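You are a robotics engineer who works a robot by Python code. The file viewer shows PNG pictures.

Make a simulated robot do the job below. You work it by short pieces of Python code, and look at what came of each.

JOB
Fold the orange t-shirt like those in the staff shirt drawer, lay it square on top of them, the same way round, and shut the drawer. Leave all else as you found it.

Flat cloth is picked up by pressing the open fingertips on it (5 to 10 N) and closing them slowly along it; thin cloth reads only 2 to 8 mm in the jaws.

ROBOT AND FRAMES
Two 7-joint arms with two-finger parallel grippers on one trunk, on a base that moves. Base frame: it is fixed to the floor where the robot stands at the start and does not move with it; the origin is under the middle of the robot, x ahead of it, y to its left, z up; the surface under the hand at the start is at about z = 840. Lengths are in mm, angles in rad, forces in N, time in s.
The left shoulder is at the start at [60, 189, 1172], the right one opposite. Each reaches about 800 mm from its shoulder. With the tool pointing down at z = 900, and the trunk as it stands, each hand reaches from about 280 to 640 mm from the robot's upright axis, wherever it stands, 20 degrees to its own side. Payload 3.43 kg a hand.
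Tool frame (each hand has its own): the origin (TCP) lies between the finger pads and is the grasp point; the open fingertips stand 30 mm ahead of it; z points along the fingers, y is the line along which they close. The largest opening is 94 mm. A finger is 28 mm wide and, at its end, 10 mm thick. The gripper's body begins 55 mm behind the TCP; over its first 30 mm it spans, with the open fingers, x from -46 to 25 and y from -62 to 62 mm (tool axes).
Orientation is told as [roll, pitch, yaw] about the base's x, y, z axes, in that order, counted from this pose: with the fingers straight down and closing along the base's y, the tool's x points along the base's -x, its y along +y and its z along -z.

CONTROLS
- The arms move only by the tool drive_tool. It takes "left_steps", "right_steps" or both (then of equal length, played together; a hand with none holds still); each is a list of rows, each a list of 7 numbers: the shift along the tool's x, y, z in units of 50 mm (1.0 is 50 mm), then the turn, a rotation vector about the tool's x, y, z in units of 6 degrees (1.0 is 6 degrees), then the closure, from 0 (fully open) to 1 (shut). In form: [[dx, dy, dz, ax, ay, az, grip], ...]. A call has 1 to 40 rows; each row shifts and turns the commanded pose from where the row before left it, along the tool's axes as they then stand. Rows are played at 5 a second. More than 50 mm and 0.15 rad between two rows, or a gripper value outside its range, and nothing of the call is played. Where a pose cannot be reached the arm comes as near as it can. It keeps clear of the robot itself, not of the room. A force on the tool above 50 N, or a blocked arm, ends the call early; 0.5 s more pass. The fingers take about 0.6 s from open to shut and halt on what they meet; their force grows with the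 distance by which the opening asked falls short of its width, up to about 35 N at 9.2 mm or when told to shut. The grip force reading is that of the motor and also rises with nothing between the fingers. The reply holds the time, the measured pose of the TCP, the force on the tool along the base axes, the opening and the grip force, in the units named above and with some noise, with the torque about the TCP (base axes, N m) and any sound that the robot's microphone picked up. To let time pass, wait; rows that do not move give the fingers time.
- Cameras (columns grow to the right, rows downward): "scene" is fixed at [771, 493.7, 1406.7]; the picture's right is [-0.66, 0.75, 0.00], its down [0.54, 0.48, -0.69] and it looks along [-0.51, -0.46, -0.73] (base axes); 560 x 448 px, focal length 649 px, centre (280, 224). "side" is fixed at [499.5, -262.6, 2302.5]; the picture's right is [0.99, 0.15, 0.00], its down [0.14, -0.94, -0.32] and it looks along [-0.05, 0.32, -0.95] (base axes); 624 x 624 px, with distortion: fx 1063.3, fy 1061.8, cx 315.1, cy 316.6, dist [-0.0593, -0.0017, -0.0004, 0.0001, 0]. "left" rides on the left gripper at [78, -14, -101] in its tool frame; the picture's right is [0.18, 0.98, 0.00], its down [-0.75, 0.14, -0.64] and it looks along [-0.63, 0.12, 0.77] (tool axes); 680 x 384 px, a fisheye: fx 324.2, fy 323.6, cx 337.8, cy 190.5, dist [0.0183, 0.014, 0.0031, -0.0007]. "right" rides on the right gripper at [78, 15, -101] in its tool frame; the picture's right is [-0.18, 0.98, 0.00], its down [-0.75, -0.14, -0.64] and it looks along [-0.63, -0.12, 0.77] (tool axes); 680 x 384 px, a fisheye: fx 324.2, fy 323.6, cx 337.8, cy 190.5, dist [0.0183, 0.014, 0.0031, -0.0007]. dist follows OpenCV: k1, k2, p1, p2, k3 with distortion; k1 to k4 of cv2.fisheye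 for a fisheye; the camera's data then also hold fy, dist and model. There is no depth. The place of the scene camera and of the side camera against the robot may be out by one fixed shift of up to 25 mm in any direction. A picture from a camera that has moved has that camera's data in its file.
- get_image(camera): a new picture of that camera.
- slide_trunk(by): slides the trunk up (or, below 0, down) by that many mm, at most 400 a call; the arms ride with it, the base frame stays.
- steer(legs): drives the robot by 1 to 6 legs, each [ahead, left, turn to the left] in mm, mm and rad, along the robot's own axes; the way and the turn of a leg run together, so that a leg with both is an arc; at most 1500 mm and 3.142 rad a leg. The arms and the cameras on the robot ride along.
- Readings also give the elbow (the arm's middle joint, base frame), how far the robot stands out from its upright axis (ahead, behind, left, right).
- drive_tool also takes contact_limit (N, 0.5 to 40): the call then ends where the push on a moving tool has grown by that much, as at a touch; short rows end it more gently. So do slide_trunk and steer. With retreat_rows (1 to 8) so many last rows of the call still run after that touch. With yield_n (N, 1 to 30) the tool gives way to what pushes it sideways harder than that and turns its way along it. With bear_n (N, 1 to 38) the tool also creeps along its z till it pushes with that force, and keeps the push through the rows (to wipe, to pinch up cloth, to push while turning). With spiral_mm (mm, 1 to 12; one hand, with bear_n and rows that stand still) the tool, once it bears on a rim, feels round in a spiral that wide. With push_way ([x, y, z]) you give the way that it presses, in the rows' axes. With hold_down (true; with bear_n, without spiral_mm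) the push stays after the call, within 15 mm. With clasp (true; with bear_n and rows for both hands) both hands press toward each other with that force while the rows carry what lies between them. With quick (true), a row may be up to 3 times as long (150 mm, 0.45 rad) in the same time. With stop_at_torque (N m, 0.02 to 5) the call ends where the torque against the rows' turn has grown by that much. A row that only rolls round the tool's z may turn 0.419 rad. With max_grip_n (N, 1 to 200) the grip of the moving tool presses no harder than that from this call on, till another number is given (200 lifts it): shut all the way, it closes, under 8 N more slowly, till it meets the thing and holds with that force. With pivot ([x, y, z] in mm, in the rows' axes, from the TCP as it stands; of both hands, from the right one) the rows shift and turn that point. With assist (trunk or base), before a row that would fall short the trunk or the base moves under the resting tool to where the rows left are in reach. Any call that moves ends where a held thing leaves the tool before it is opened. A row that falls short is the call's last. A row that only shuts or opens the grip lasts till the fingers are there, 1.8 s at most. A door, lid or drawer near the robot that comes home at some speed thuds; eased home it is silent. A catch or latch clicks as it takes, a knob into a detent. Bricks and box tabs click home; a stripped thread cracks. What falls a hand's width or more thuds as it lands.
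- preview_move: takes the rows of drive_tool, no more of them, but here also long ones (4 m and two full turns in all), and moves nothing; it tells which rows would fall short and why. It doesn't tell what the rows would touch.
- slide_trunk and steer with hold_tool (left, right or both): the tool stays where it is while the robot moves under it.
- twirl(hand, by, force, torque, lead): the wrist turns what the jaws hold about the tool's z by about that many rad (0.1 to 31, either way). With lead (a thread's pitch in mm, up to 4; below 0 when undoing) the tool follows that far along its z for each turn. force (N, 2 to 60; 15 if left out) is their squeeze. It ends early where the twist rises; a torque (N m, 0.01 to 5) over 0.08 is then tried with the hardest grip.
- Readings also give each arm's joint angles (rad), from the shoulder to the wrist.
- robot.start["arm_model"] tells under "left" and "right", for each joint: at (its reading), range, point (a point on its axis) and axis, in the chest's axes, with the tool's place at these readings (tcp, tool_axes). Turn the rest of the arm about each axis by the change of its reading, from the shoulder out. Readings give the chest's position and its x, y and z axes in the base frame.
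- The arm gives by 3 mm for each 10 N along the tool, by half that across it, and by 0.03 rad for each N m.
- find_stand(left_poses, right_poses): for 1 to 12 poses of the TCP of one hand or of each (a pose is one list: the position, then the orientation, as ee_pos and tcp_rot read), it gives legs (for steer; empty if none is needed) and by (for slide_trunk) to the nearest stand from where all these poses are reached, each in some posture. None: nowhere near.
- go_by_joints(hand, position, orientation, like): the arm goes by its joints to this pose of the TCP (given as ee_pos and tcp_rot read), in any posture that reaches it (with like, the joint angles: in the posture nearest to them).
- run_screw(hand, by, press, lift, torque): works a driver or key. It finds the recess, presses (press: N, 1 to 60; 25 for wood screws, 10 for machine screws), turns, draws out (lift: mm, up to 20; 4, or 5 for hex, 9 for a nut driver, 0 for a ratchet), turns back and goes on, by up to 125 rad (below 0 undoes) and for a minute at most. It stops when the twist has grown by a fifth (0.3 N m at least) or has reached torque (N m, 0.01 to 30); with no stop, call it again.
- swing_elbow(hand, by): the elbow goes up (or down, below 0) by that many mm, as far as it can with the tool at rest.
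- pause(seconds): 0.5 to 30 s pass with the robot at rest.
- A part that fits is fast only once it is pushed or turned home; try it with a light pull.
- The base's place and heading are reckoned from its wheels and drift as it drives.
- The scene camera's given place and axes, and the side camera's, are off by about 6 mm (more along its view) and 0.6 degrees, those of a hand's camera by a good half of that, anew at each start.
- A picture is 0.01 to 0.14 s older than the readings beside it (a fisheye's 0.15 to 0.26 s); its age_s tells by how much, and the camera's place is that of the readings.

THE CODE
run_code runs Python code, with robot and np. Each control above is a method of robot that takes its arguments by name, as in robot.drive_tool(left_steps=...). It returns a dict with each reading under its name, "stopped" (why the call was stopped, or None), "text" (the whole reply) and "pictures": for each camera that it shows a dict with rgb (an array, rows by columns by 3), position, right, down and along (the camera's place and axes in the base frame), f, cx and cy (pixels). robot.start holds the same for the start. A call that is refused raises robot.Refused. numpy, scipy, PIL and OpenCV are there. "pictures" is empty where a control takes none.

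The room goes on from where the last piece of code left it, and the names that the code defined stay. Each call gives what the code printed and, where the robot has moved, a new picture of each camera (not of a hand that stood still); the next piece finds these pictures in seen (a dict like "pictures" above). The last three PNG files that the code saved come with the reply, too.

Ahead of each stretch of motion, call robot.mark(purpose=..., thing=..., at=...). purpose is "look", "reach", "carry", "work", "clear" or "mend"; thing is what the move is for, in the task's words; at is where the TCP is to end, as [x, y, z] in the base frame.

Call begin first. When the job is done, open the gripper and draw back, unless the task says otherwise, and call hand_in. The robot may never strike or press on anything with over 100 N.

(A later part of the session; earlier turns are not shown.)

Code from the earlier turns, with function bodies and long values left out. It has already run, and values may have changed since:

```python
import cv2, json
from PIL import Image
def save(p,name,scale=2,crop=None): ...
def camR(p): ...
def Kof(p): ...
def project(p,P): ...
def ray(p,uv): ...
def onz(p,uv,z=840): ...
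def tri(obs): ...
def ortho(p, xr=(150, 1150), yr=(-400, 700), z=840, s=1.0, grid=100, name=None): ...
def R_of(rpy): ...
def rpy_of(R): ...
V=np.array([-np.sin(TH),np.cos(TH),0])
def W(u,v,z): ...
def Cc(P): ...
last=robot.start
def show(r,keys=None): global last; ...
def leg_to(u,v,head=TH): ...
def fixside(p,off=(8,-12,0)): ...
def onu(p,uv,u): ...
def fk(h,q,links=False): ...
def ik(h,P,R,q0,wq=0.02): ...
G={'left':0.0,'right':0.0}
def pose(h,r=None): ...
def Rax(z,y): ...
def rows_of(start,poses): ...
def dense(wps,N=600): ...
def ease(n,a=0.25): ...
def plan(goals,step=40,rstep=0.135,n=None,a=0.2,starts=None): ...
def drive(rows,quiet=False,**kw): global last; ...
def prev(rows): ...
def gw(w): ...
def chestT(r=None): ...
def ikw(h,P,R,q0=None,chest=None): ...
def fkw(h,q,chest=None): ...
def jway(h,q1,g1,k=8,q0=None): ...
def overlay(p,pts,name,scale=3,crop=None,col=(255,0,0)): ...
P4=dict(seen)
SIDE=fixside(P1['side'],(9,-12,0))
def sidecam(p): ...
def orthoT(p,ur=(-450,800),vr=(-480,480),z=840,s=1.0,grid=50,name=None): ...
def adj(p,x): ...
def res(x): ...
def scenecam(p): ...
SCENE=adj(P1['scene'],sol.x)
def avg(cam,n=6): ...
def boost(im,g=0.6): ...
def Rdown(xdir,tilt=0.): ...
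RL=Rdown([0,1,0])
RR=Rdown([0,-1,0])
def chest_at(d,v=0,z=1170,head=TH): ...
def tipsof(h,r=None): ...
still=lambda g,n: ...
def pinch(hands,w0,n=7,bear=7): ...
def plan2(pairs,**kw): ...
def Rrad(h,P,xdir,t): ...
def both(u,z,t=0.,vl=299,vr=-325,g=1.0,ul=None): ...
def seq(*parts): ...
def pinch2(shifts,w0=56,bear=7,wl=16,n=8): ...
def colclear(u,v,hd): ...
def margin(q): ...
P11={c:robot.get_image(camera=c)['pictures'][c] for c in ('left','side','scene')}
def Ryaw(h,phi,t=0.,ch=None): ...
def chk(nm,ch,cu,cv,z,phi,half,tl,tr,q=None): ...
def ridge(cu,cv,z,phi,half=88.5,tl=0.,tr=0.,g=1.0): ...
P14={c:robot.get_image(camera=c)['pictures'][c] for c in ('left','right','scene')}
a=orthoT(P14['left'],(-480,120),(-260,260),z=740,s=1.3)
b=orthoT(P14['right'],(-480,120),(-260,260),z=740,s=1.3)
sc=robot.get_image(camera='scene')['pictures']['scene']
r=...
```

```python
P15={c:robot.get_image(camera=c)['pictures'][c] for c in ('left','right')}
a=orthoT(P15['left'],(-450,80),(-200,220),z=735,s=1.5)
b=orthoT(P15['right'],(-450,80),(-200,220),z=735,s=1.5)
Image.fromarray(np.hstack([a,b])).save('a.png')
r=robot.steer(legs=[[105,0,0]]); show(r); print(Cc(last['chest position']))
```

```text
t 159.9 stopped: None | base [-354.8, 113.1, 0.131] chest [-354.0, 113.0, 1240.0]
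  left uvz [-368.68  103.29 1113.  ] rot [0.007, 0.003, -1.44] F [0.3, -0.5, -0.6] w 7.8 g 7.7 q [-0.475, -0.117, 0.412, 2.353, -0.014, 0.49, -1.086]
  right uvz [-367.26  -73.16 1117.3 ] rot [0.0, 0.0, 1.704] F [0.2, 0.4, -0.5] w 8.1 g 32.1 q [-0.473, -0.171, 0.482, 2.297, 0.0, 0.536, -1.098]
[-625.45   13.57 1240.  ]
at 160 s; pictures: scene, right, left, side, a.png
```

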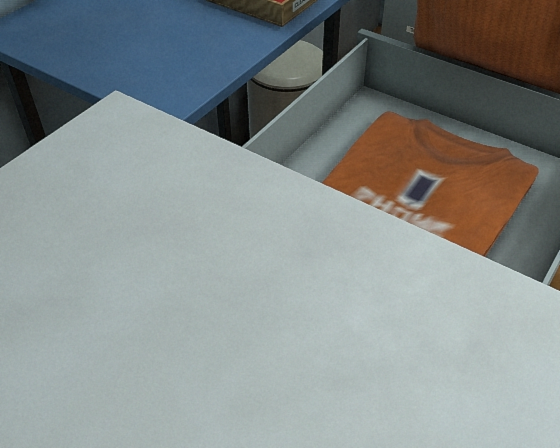

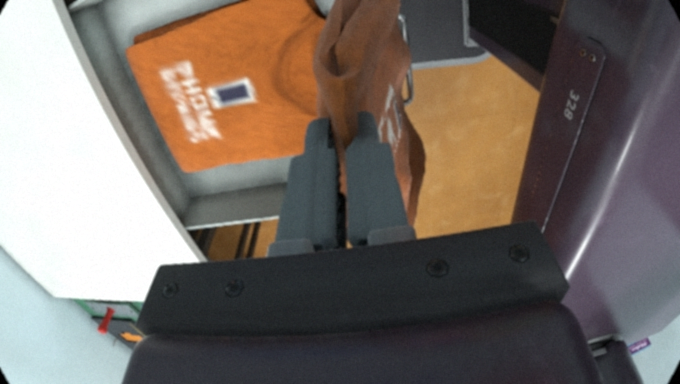

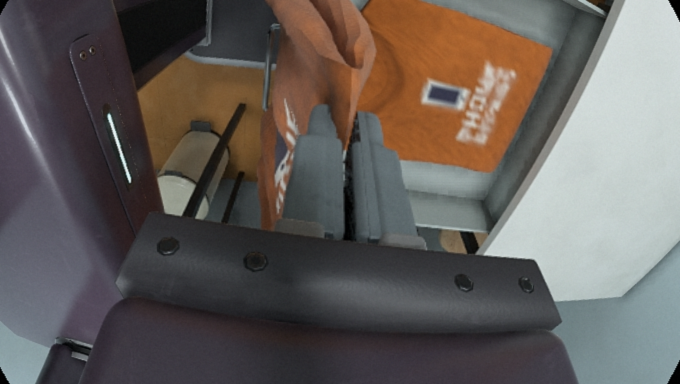

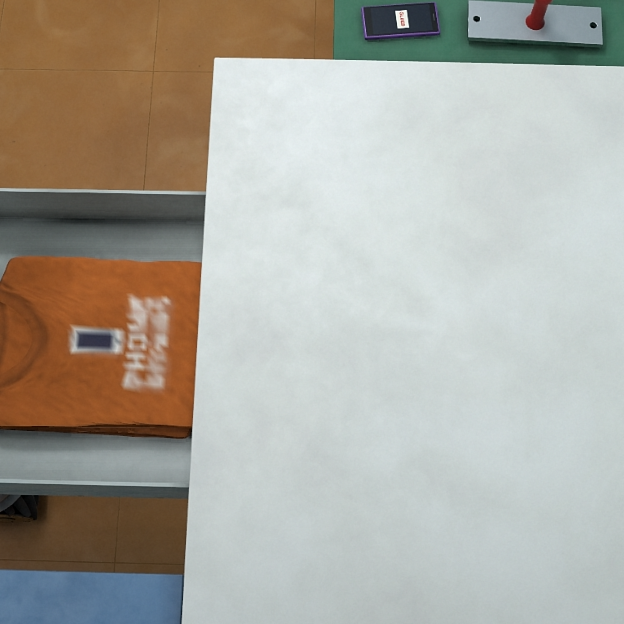

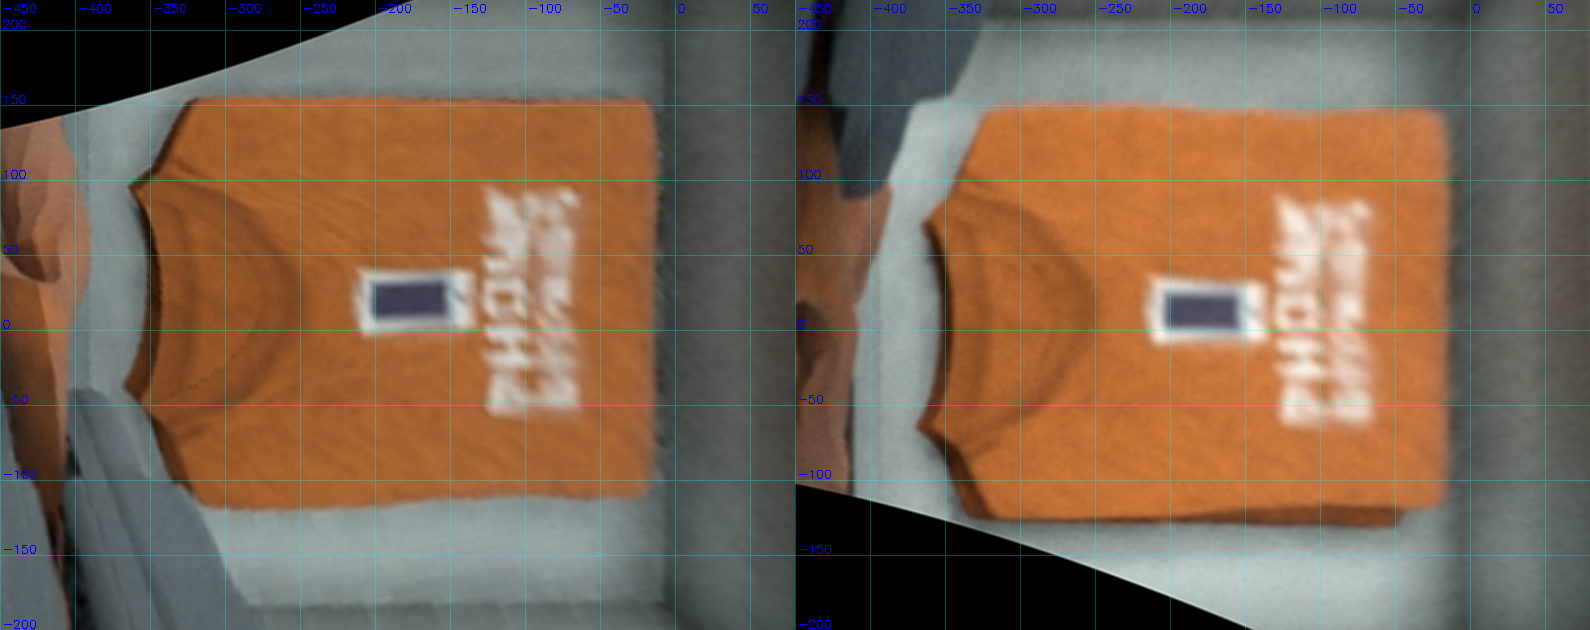

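```python
H=np.pi/2
wp=[ridge(-300,16,1072,H,88.5,0,0),ridge(-160,16,930,H,88.5,0.04,0.04),ridge(-75,16,822,H,88.5,0.11,0.11)]
rows=plan2(wp,step=20,a=0.25)
e=ridge(-40,16,795,H,88.5,0.13,0.13)
rows2=plan2([e],step=10,starts={'left':wp[-1][0][:2],'right':wp[-1][1][:2]})
print(len(rows['left'])); pv=prev(seq(rows,rows2))
if 'every row' in pv['text']:
    robot.mark(purpose='carry',thing='folded orange t-shirt, onto the stack',at=e[1][0].tolist())
    r=drive(rows)
```

```text
26
every row is in reach
t 166.7 stopped: None | base [-355.0, 113.1, 0.131] chest [-351.5, 113.4, 1240.3]
  left uvz [-74.23 104.82 820.9 ] rot [0.108, 0.002, -1.445] F [-0.4, 0.0, -0.2] w 7.8 g 7.2 q [-0.211, 1.307, 0.297, 1.005, -0.059, 0.424, -1.314]
  right uvz [-74.77 -72.69 823.3 ] rot [-0.11, -0.002, 1.7] F [-0.2, 0.3, 0.2] w 8.1 g 32.0 q [-0.211, 1.29, 0.312, 1.012, -0.056, 0.417, -1.304]
  > left joints allow a turn about the tool's z of: [1.571, -4.189]
  > right joints allow a turn about the tool's z of: [4.189, -1.571]
at 167 s; pictures: scene, right, left, side
```

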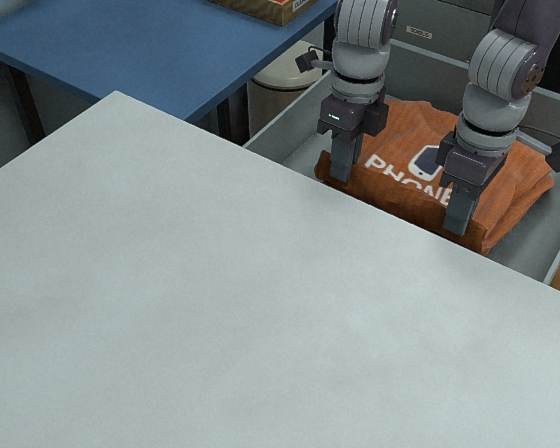

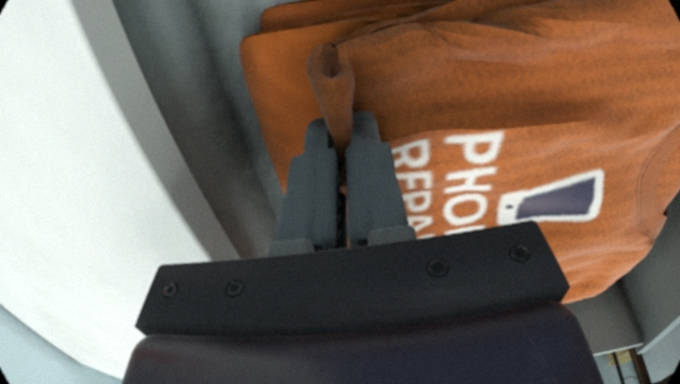

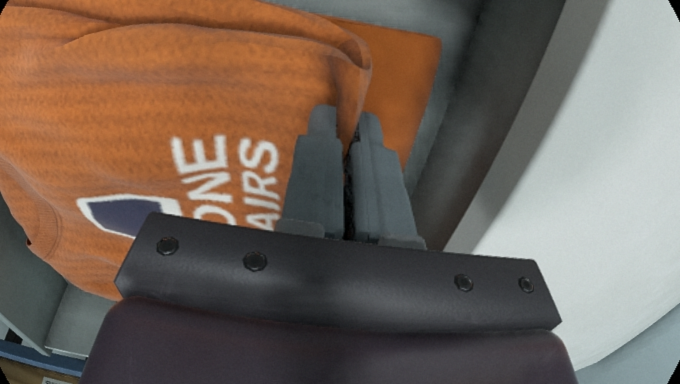

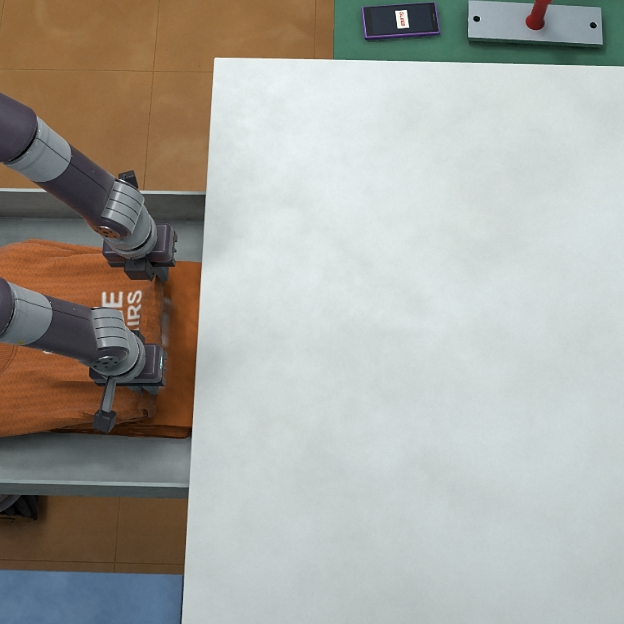

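```python
P16=dict(seen)
save(boost(P16['scene']['rgb'],0.75),'a.png',5,(290,60,560,280))
overlay(sidecam(P16['side']),tipsof('left')+tipsof('right'),'b.png',5,(0,210,230,470))
a=orthoT(P16['left'],(-450,60),(-200,220),z=742,s=1.5)
b=orthoT(P16['right'],(-450,60),(-200,220),z=742,s=1.5)
Image.fromarray(np.hstack([a,b])).save('c.png')
print('table edge',Cc(onz(P16['left'],[(640,35),(560,150),(475,250)],840)),Cc(onz(P16['right'],[(72,2),(125,140),(195,258)],840)))
```

```text
table edge [[ 14.65 195.19 840.  ]
 [  3.39 142.71 840.  ]
 [ -8.18  84.81 840.  ]] [[  -8.87 -165.97  840.  ]
 [  -2.45 -112.88  840.  ]
 [   1.57  -43.17  840.  ]]
at 167 s; pictures: a.png, b.png, c.png
```

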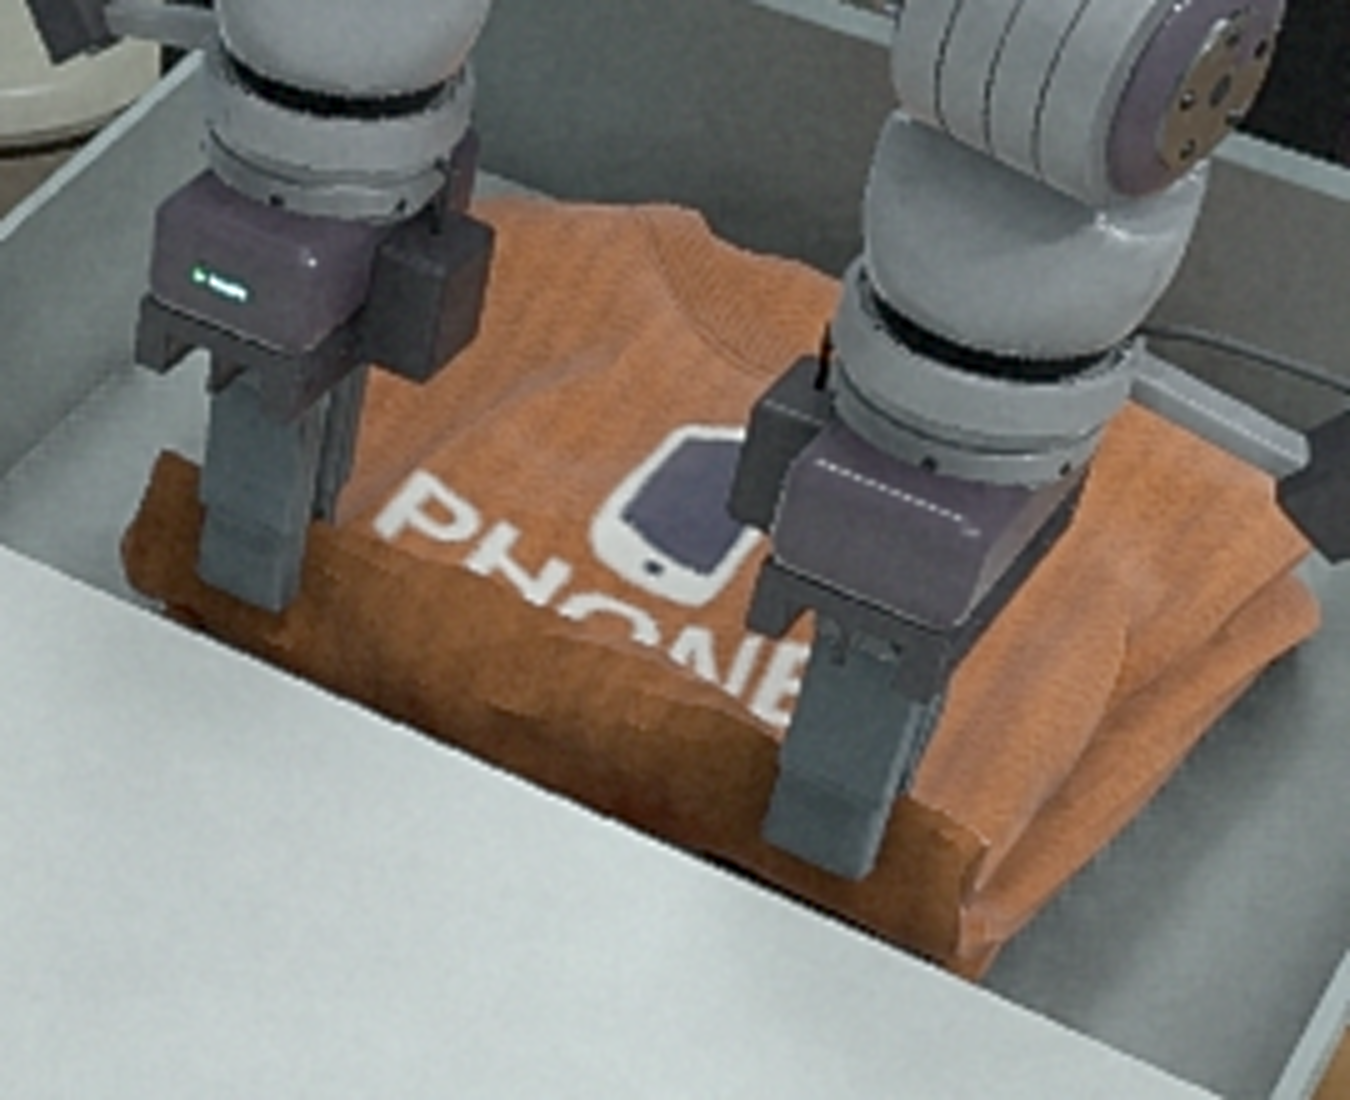

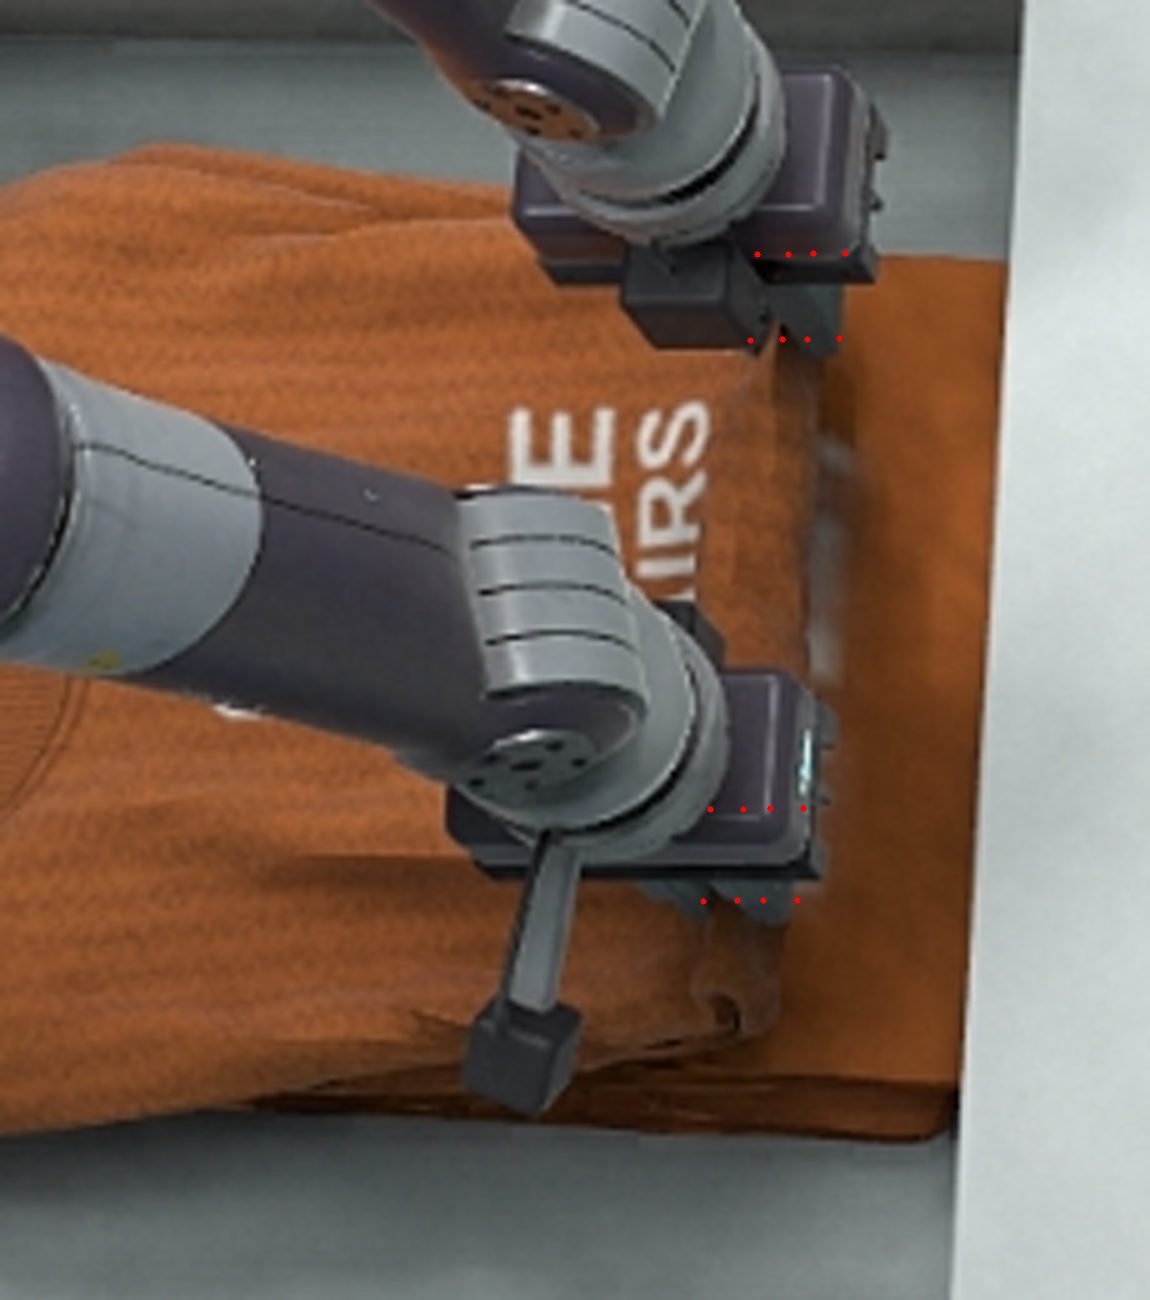

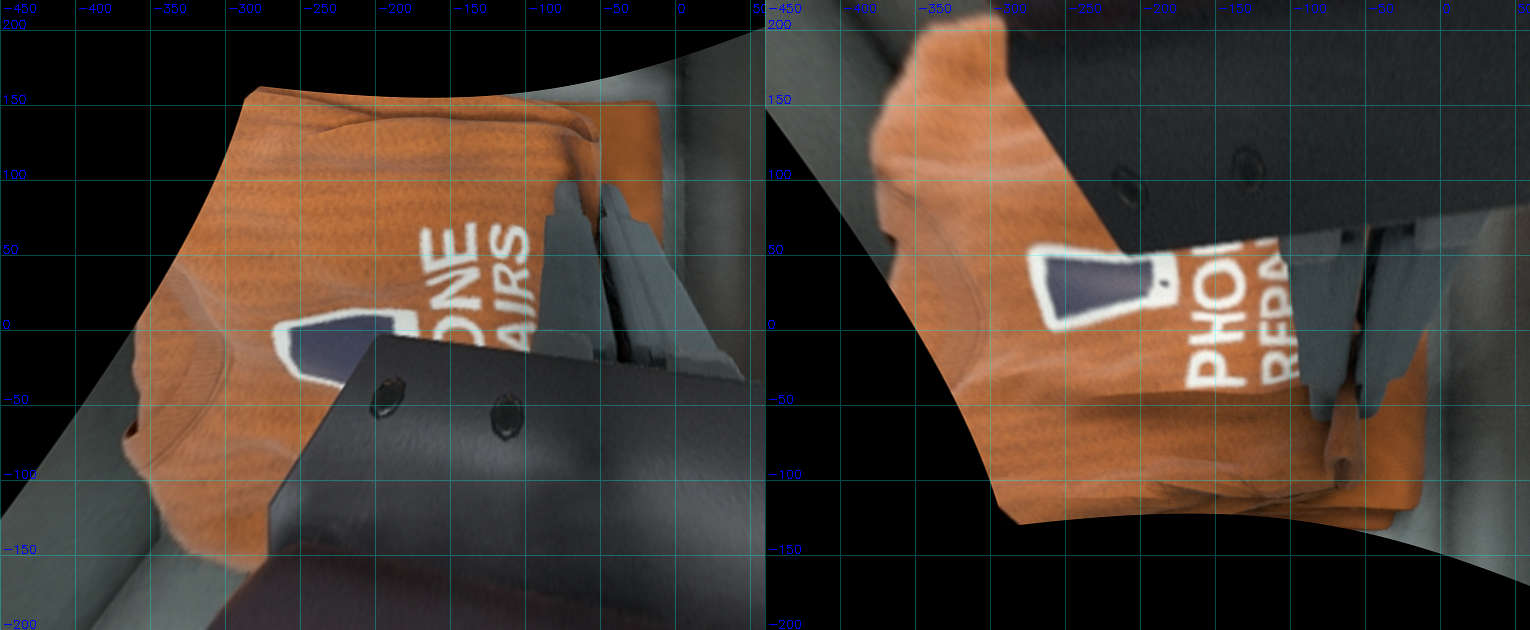

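```python
e=ridge(-39,16,796,H,88.5,0.13,0.13)
r=drive(plan2([e],step=9,a=0.3))
```

```text
t 168.6 stopped: None | base [-355.0, 113.1, 0.131] chest [-351.5, 113.3, 1240.3]
  left uvz [-39.22 104.21 795.  ] rot [0.129, -0.004, -1.44] F [-0.5, -0.1, 0.0] w 7.8 g 7.6 q [-0.197, 1.543, 0.166, 0.754, -0.044, 0.55, -1.34]
  right uvz [-39.32 -72.24 798.8 ] rot [-0.129, 0.003, 1.704] F [-0.4, 0.5, 0.8] w 8.1 g 32.8 q [-0.201, 1.522, 0.178, 0.764, -0.056, 0.548, -1.323]
  > left joints allow a turn about the tool's z of: [1.571, -4.189]
  > right joints allow a turn about the tool's z of: [4.189, -1.571]
at 169 s; pictures: scene, right, left, side
```

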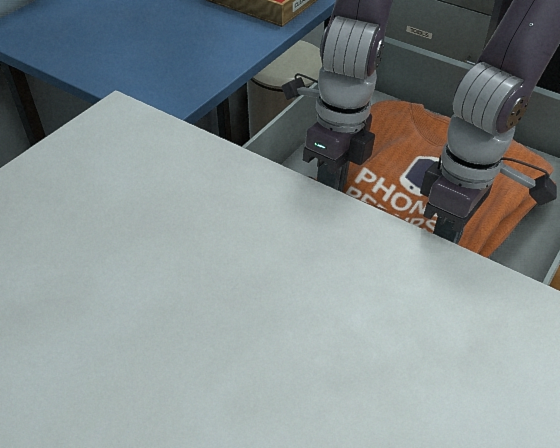

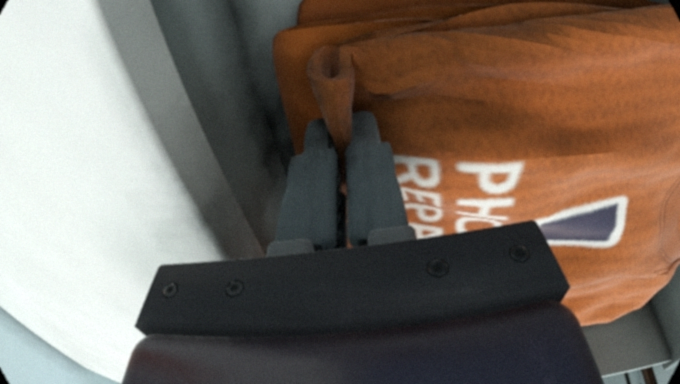

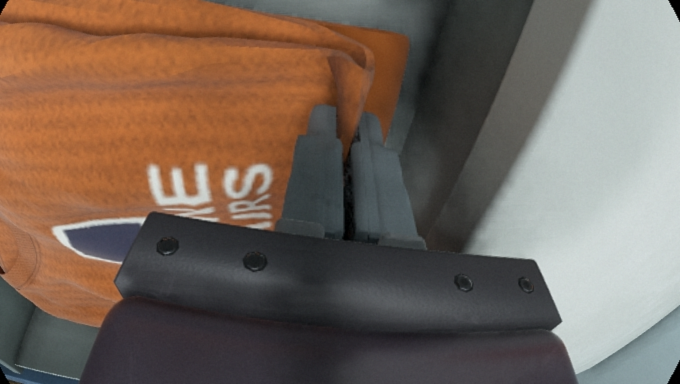

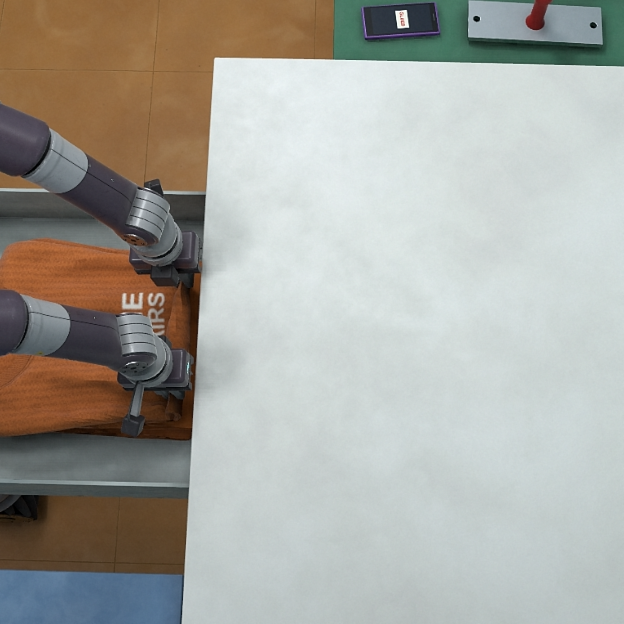

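```python
op={'left':still(gw(30),1),'right':still(gw(30),1)}
G.update(left=gw(30),right=gw(30))
w1=ridge(-46,16,860,H,88.5,0.13,0.13,gw(32))
w2=((W(-150,250,950),Rdown([0,1,0],0.05),gw(50)),(W(-150,-215,950),Rdown([0,-1,0],0.05),gw(44)))
rows=seq(op,plan2([w1,w2],step=30,a=0.25)); pv=prev(rows)
if 'every row' in pv['text']:
    robot.mark(purpose='clear',thing='folded orange t-shirt',at=w2[1][0].tolist())
    r=drive(rows)
```

```text
every row is in reach
t 175.6 stopped: None | base [-355.0, 113.1, 0.131] chest [-352.6, 113.1, 1240.5]
  left uvz [-151.68  249.38  950.2 ] rot [0.059, 0.004, -1.443] F [0.1, -0.2, 0.0] w 49.9 g 0.0 q [0.11, 0.712, 0.464, 1.555, 0.01, 0.349, -1.696]
  right uvz [-151.49 -214.8   949.8 ] rot [-0.054, 0.002, 1.695] F [0.5, 0.4, 0.3] w 43.0 g 0.0 q [0.101, 0.707, 0.475, 1.55, 0.012, 0.356, -1.674]
  > left joints allow a turn about the tool's z of: [1.222, -4.712]
  > right joints allow a turn about the tool's z of: [4.538, -1.222]
at 176 s; pictures: scene, right, left, side
```

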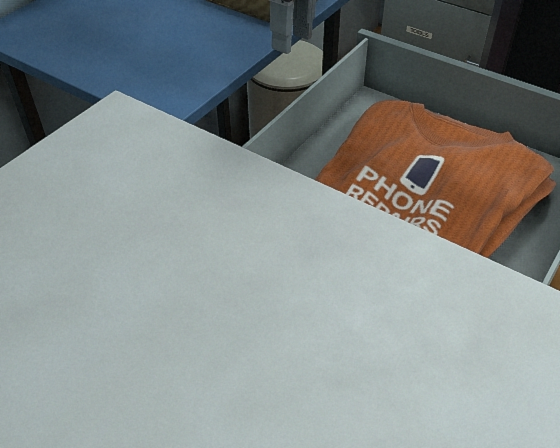

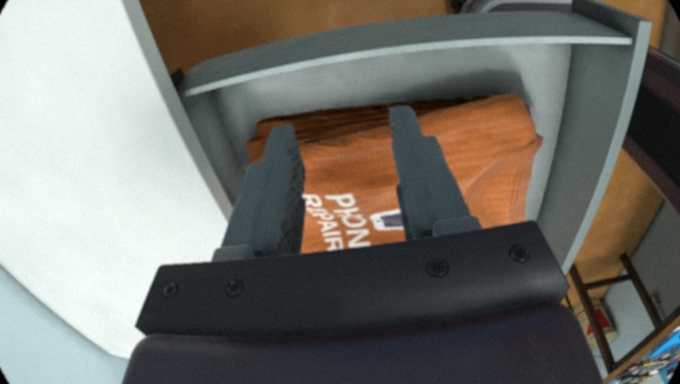

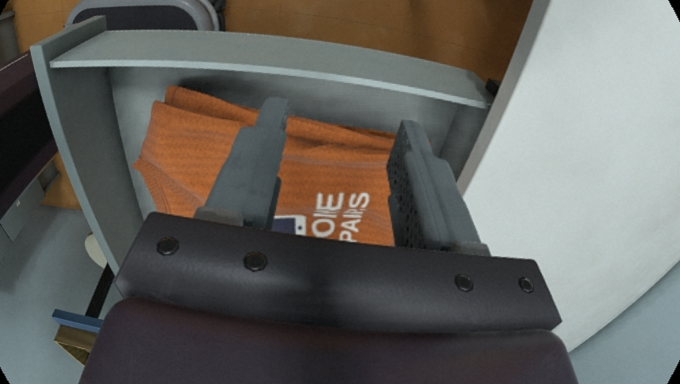

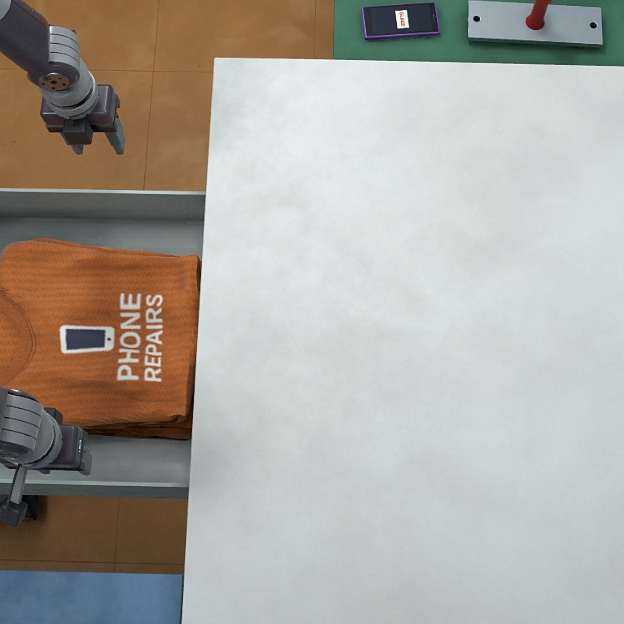

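```python
P17={c:avg(c,3) for c in ('side','scene','left','right')}
save(boost(P17['side']['rgb'],0.8),'a.png',5,(0,220,220,460))
save(boost(P17['scene']['rgb'],0.7),'b.png',5,(300,80,560,270))
a=cv2.resize(boost(P17['left']['rgb'],0.75)[60:260,110:470],None,fx=3.5,fy=3.5,interpolation=cv2.INTER_CUBIC)
b=cv2.resize(boost(P17['right']['rgb'],0.75)[70:270,210:570],None,fx=3.5,fy=3.5,interpolation=cv2.INTER_CUBIC)
Image.fromarray(np.vstack([a,b])).save('c.png')
```

```text
at 176 s; pictures: a.png, b.png, c.png
```

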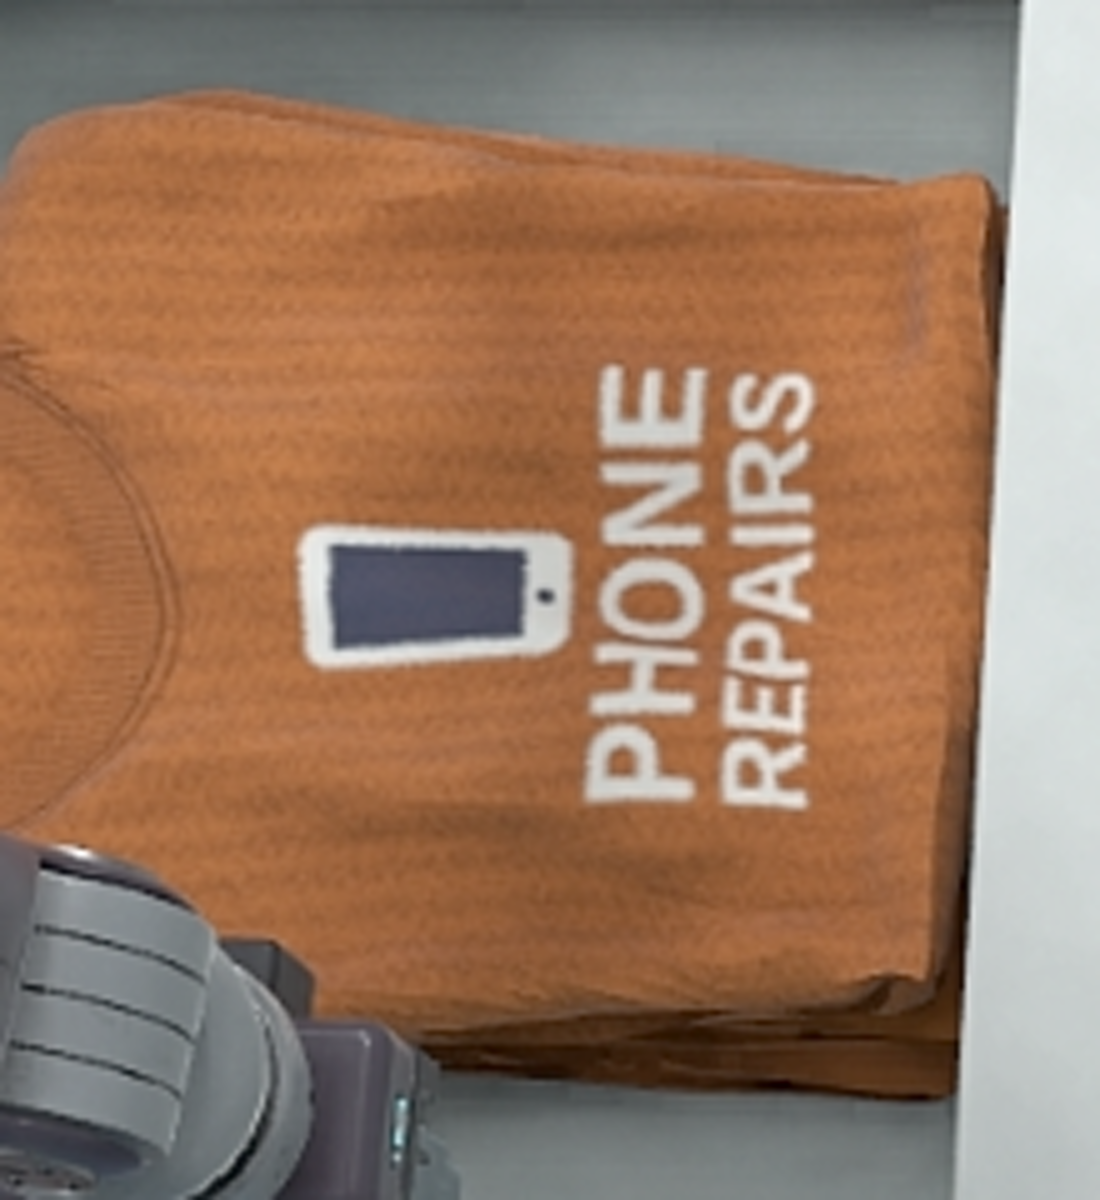

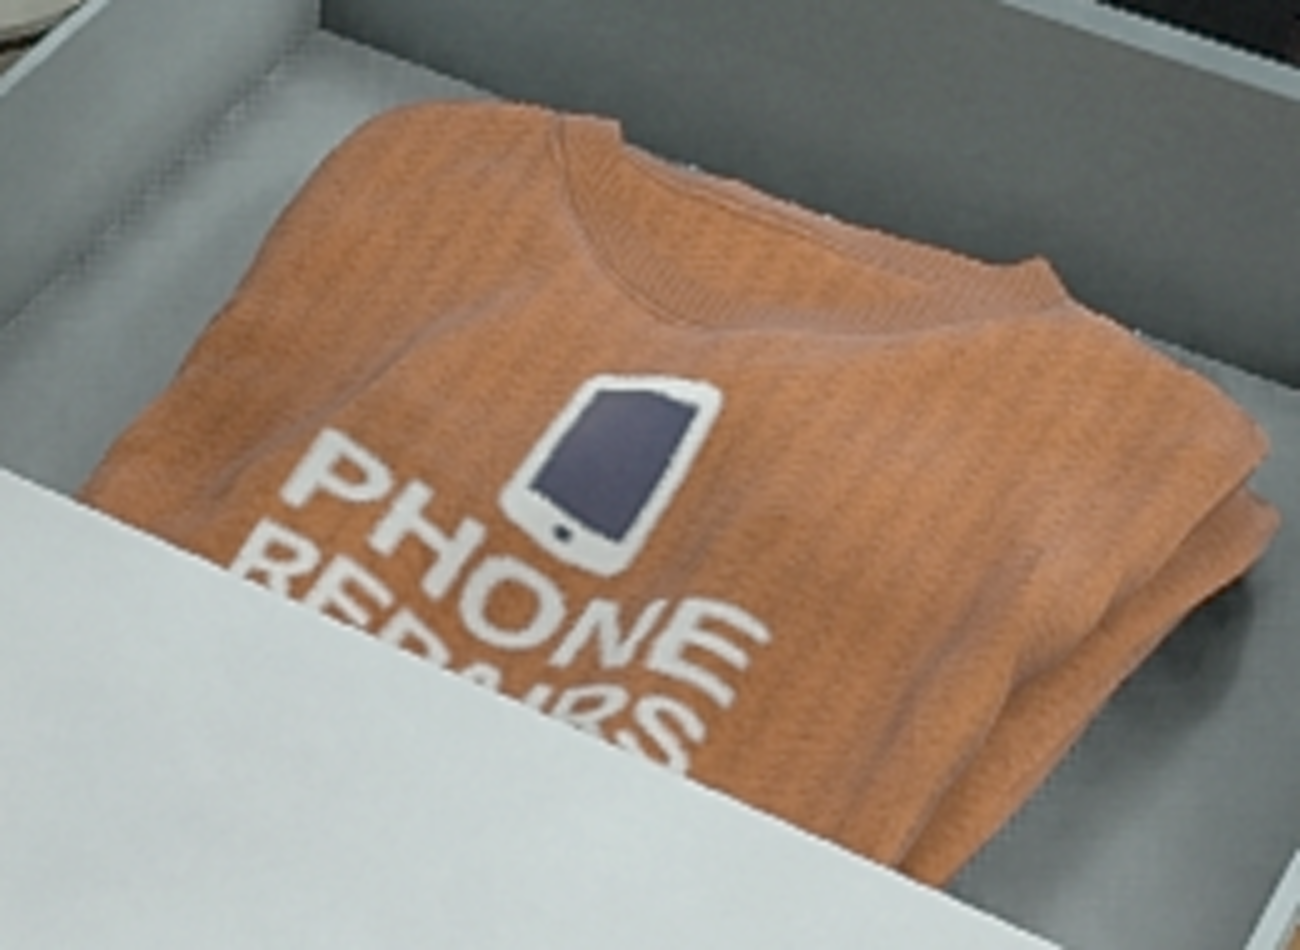

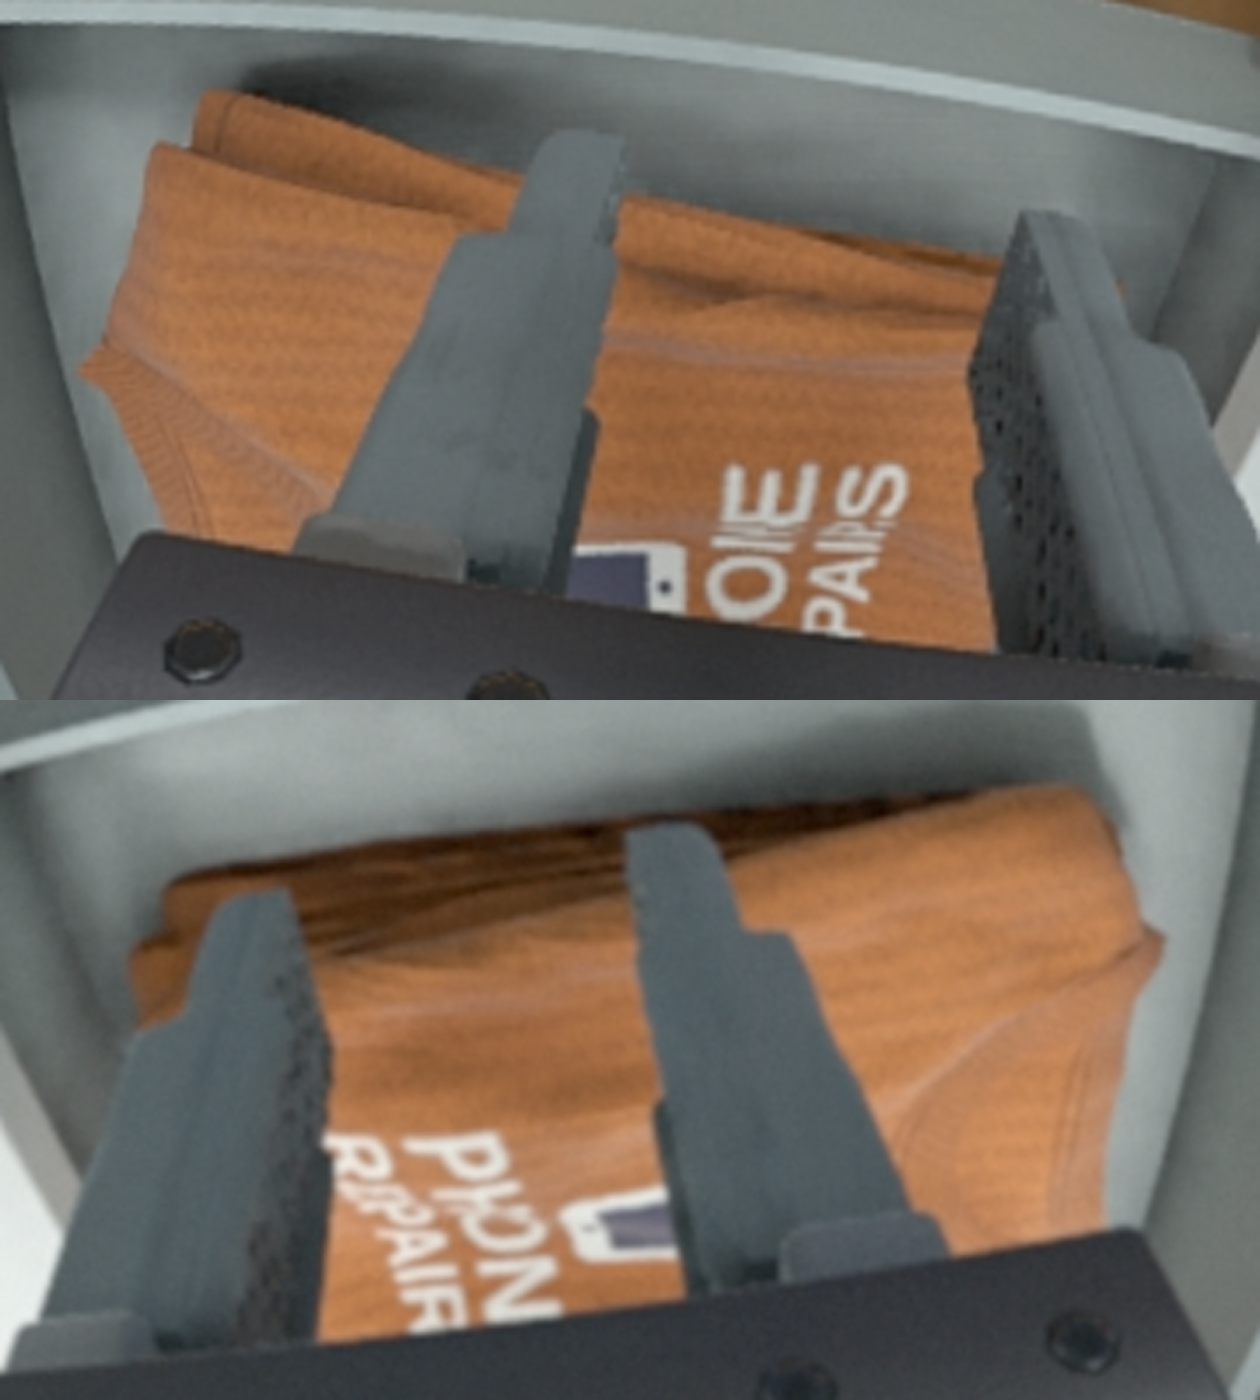

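```python
sd=lambda x,y:(SIDE,(x/5,220+y/5)); sn=lambda x,y:(SCENE,(300+x/5,80+y/5))
def sh(p): 
    q=dict(p); q['position']=p['position']-V*9; return q
Lc=sh(P17['left']); Rc=sh(P17['right'])
lf=lambda x,y:(Lc,(110+x/3.5,60+y/3.5)); rt=lambda x,y:(Rc,(210+x/3.5,70+(y-700)/3.5))
for nm,obs in [('home button',[sd(545,596),sn(562,534),lf(665,586),rt(591,1228)]),
 ('screen top -v',[sd(335,648),sn(600,392)]),('screen top +v',[sd(330,546),sn(700,403)]),
 ('P top',[sd(586,802),sn(325,428),rt(500,1133)]),('E top',[sd(603,367),sn(770,632),lf(727,467)]),
 ('collar tip +v',[sn(1042,258),lf(80,372)]),('collar tip -v',[sn(618,121),rt(1166,938)]),
 ('shoulder +v',[sn(1268,440),lf(157,142)]),('hem +v',[sn(1278,515),lf(205,92)]),('shoulder -v',[sn(410,103),rt(1075,785)]),
 ('collar rib bottom',[sd(175,615),sn(735,335)])]:
    Xp,e=tri(obs); print(nm,Cc(Xp),e)
print('fold end corners',Cc(onz(SIDE,[(990/5,220+178/5),(932/5,220+995/5)],765)))
print('stack corners',Cc(onz(SIDE,[(1005/5,220+208/5),(958/5,220+1040/5)],740)))
a=orthoT(scenecam(P17['scene']),(-450,30),(-240,240),z=757,s=1.5)
b=orthoT(sidecam(P17['side']),(-450,30),(-240,240),z=757,s=1.5)
ref=orthoT(scenecam(P4['scene']),(-450,30),(-240,240),z=737,s=1.5,grid=0).astype(int)
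m=((ref[...,0]-ref[...,2]>60)).astype(np.uint8); m[:,int((450-110)*1.5):]=0
ref2=orthoT(sidecam(P11['side']),(-450,30),(-240,240),z=737,s=1.5,grid=0).astype(int)
m2=((ref2[...,0]-ref2[...,2]>70)).astype(np.uint8); m2[:,int(440*1.5):]=0
for im,mm in ((a,m),(b,m2)):
    cs,_=cv2.findContours(mm,cv2.RETR_EXTERNAL,cv2.CHAIN_APPROX_NONE); cv2.drawContours(im,[max(cs,key=cv2.contourArea)],-1,(0,255,0),1)
Image.fromarray(np.hstack([a,b])).save('a.png')
```

```text
home button [-148.33    1.81  755.58] [2.5, 2.3, 2.5, 3.3]
screen top -v [-207.67  -17.83  763.27] [1.3, 1.3]
screen top +v [-210.6    12.58  771.14] [1.7, 1.7]
P top [-126.51  -69.8   779.46] [3.3, 0.9, 2.9]
E top [-132.97   73.06  766.38] [1.2, 2.1, 1.7]
collar tip +v [-370.08   69.09  747.9 ] [3.0, 3.0]
collar tip -v [-368.3   -87.28  741.62] [3.6, 3.6]
shoulder +v [-325.44  160.95  745.46] [2.7, 2.7]
hem +v [-313.92  172.44  729.47] [1.8, 1.8]
shoulder -v [-323.79 -149.33  748.9 ] [5.7, 5.7]
collar rib bottom [-263.31   -1.44  754.76] [6.3, 6.3]
fold end corners [[ -16.11  138.34  765.  ]
 [ -18.46 -122.87  765.  ]]
stack corners [[ -13.95  138.29  740.  ]
 [ -13.05 -130.69  740.  ]]
at 176 s; pictures: a.png
```

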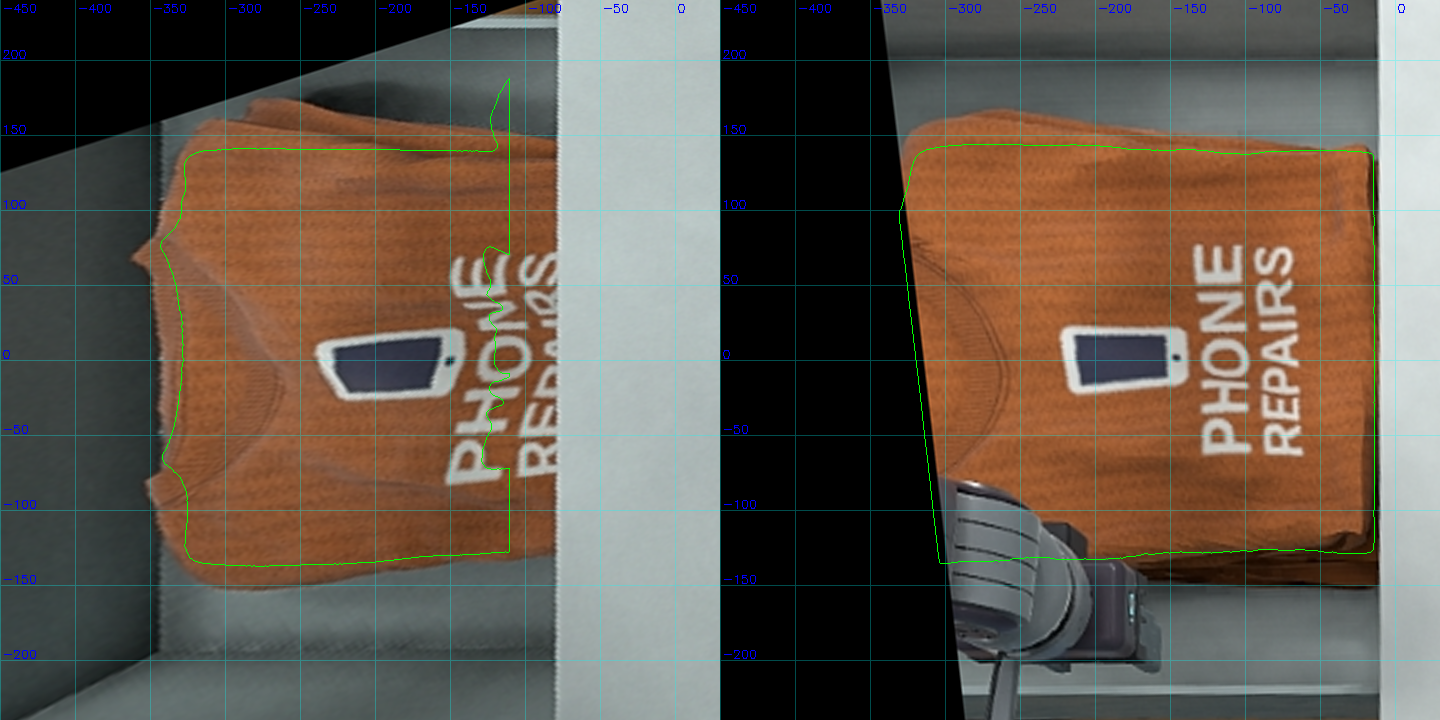

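```python
def sides(u,vl,vr,z,g): return (W(u,vl,z-1),RL,g),(W(u,vr,z+1),RR,g)
wp=[sides(-255,208,-172,880,gw(66)),sides(-272,205,-167,800,gw(66)),sides(-272,205,-167,748,gw(66))]
rows=plan2(wp,step=28,a=0.3)
e=sides(-272,169,-139,748,gw(66))
rows2=plan2([e],step=8,starts={'left':wp[-1][0][:2],'right':wp[-1][1][:2]})
print(len(rows['left'])); pv=prev(seq(rows,rows2))
if 'every row' in pv['text']:
    robot.mark(purpose='reach',thing='sides of the folded orange t-shirt',at=wp[-1][1][0].tolist())
    r=drive(rows)
```

```text
14
every row is in reach
t 179.1 stopped: None | base [-355.0, 113.1, 0.131] chest [-352.7, 113.2, 1236.1]
  left uvz [-272.85  204.6   747.5 ] rot [-0.005, 0.0, -1.438] F [0.8, 0.0, 0.0] w 65.8 g 0.1 q [0.002, 1.136, 0.716, 1.391, -0.002, -0.098, -1.573]
  right uvz [-272.03 -166.09  749.  ] rot [-0.002, 0.0, 1.702] F [0.4, 0.4, 0.5] w 66.0 g 0.0 q [-0.026, 0.956, 1.084, 1.094, -0.01, 0.003, -1.532]
  > left joints allow a turn about the tool's z of: [4.189, -4.538]
  > right joints allow a turn about the tool's z of: [6.283, -4.189]
at 179 s; pictures: scene, right, left, side
```

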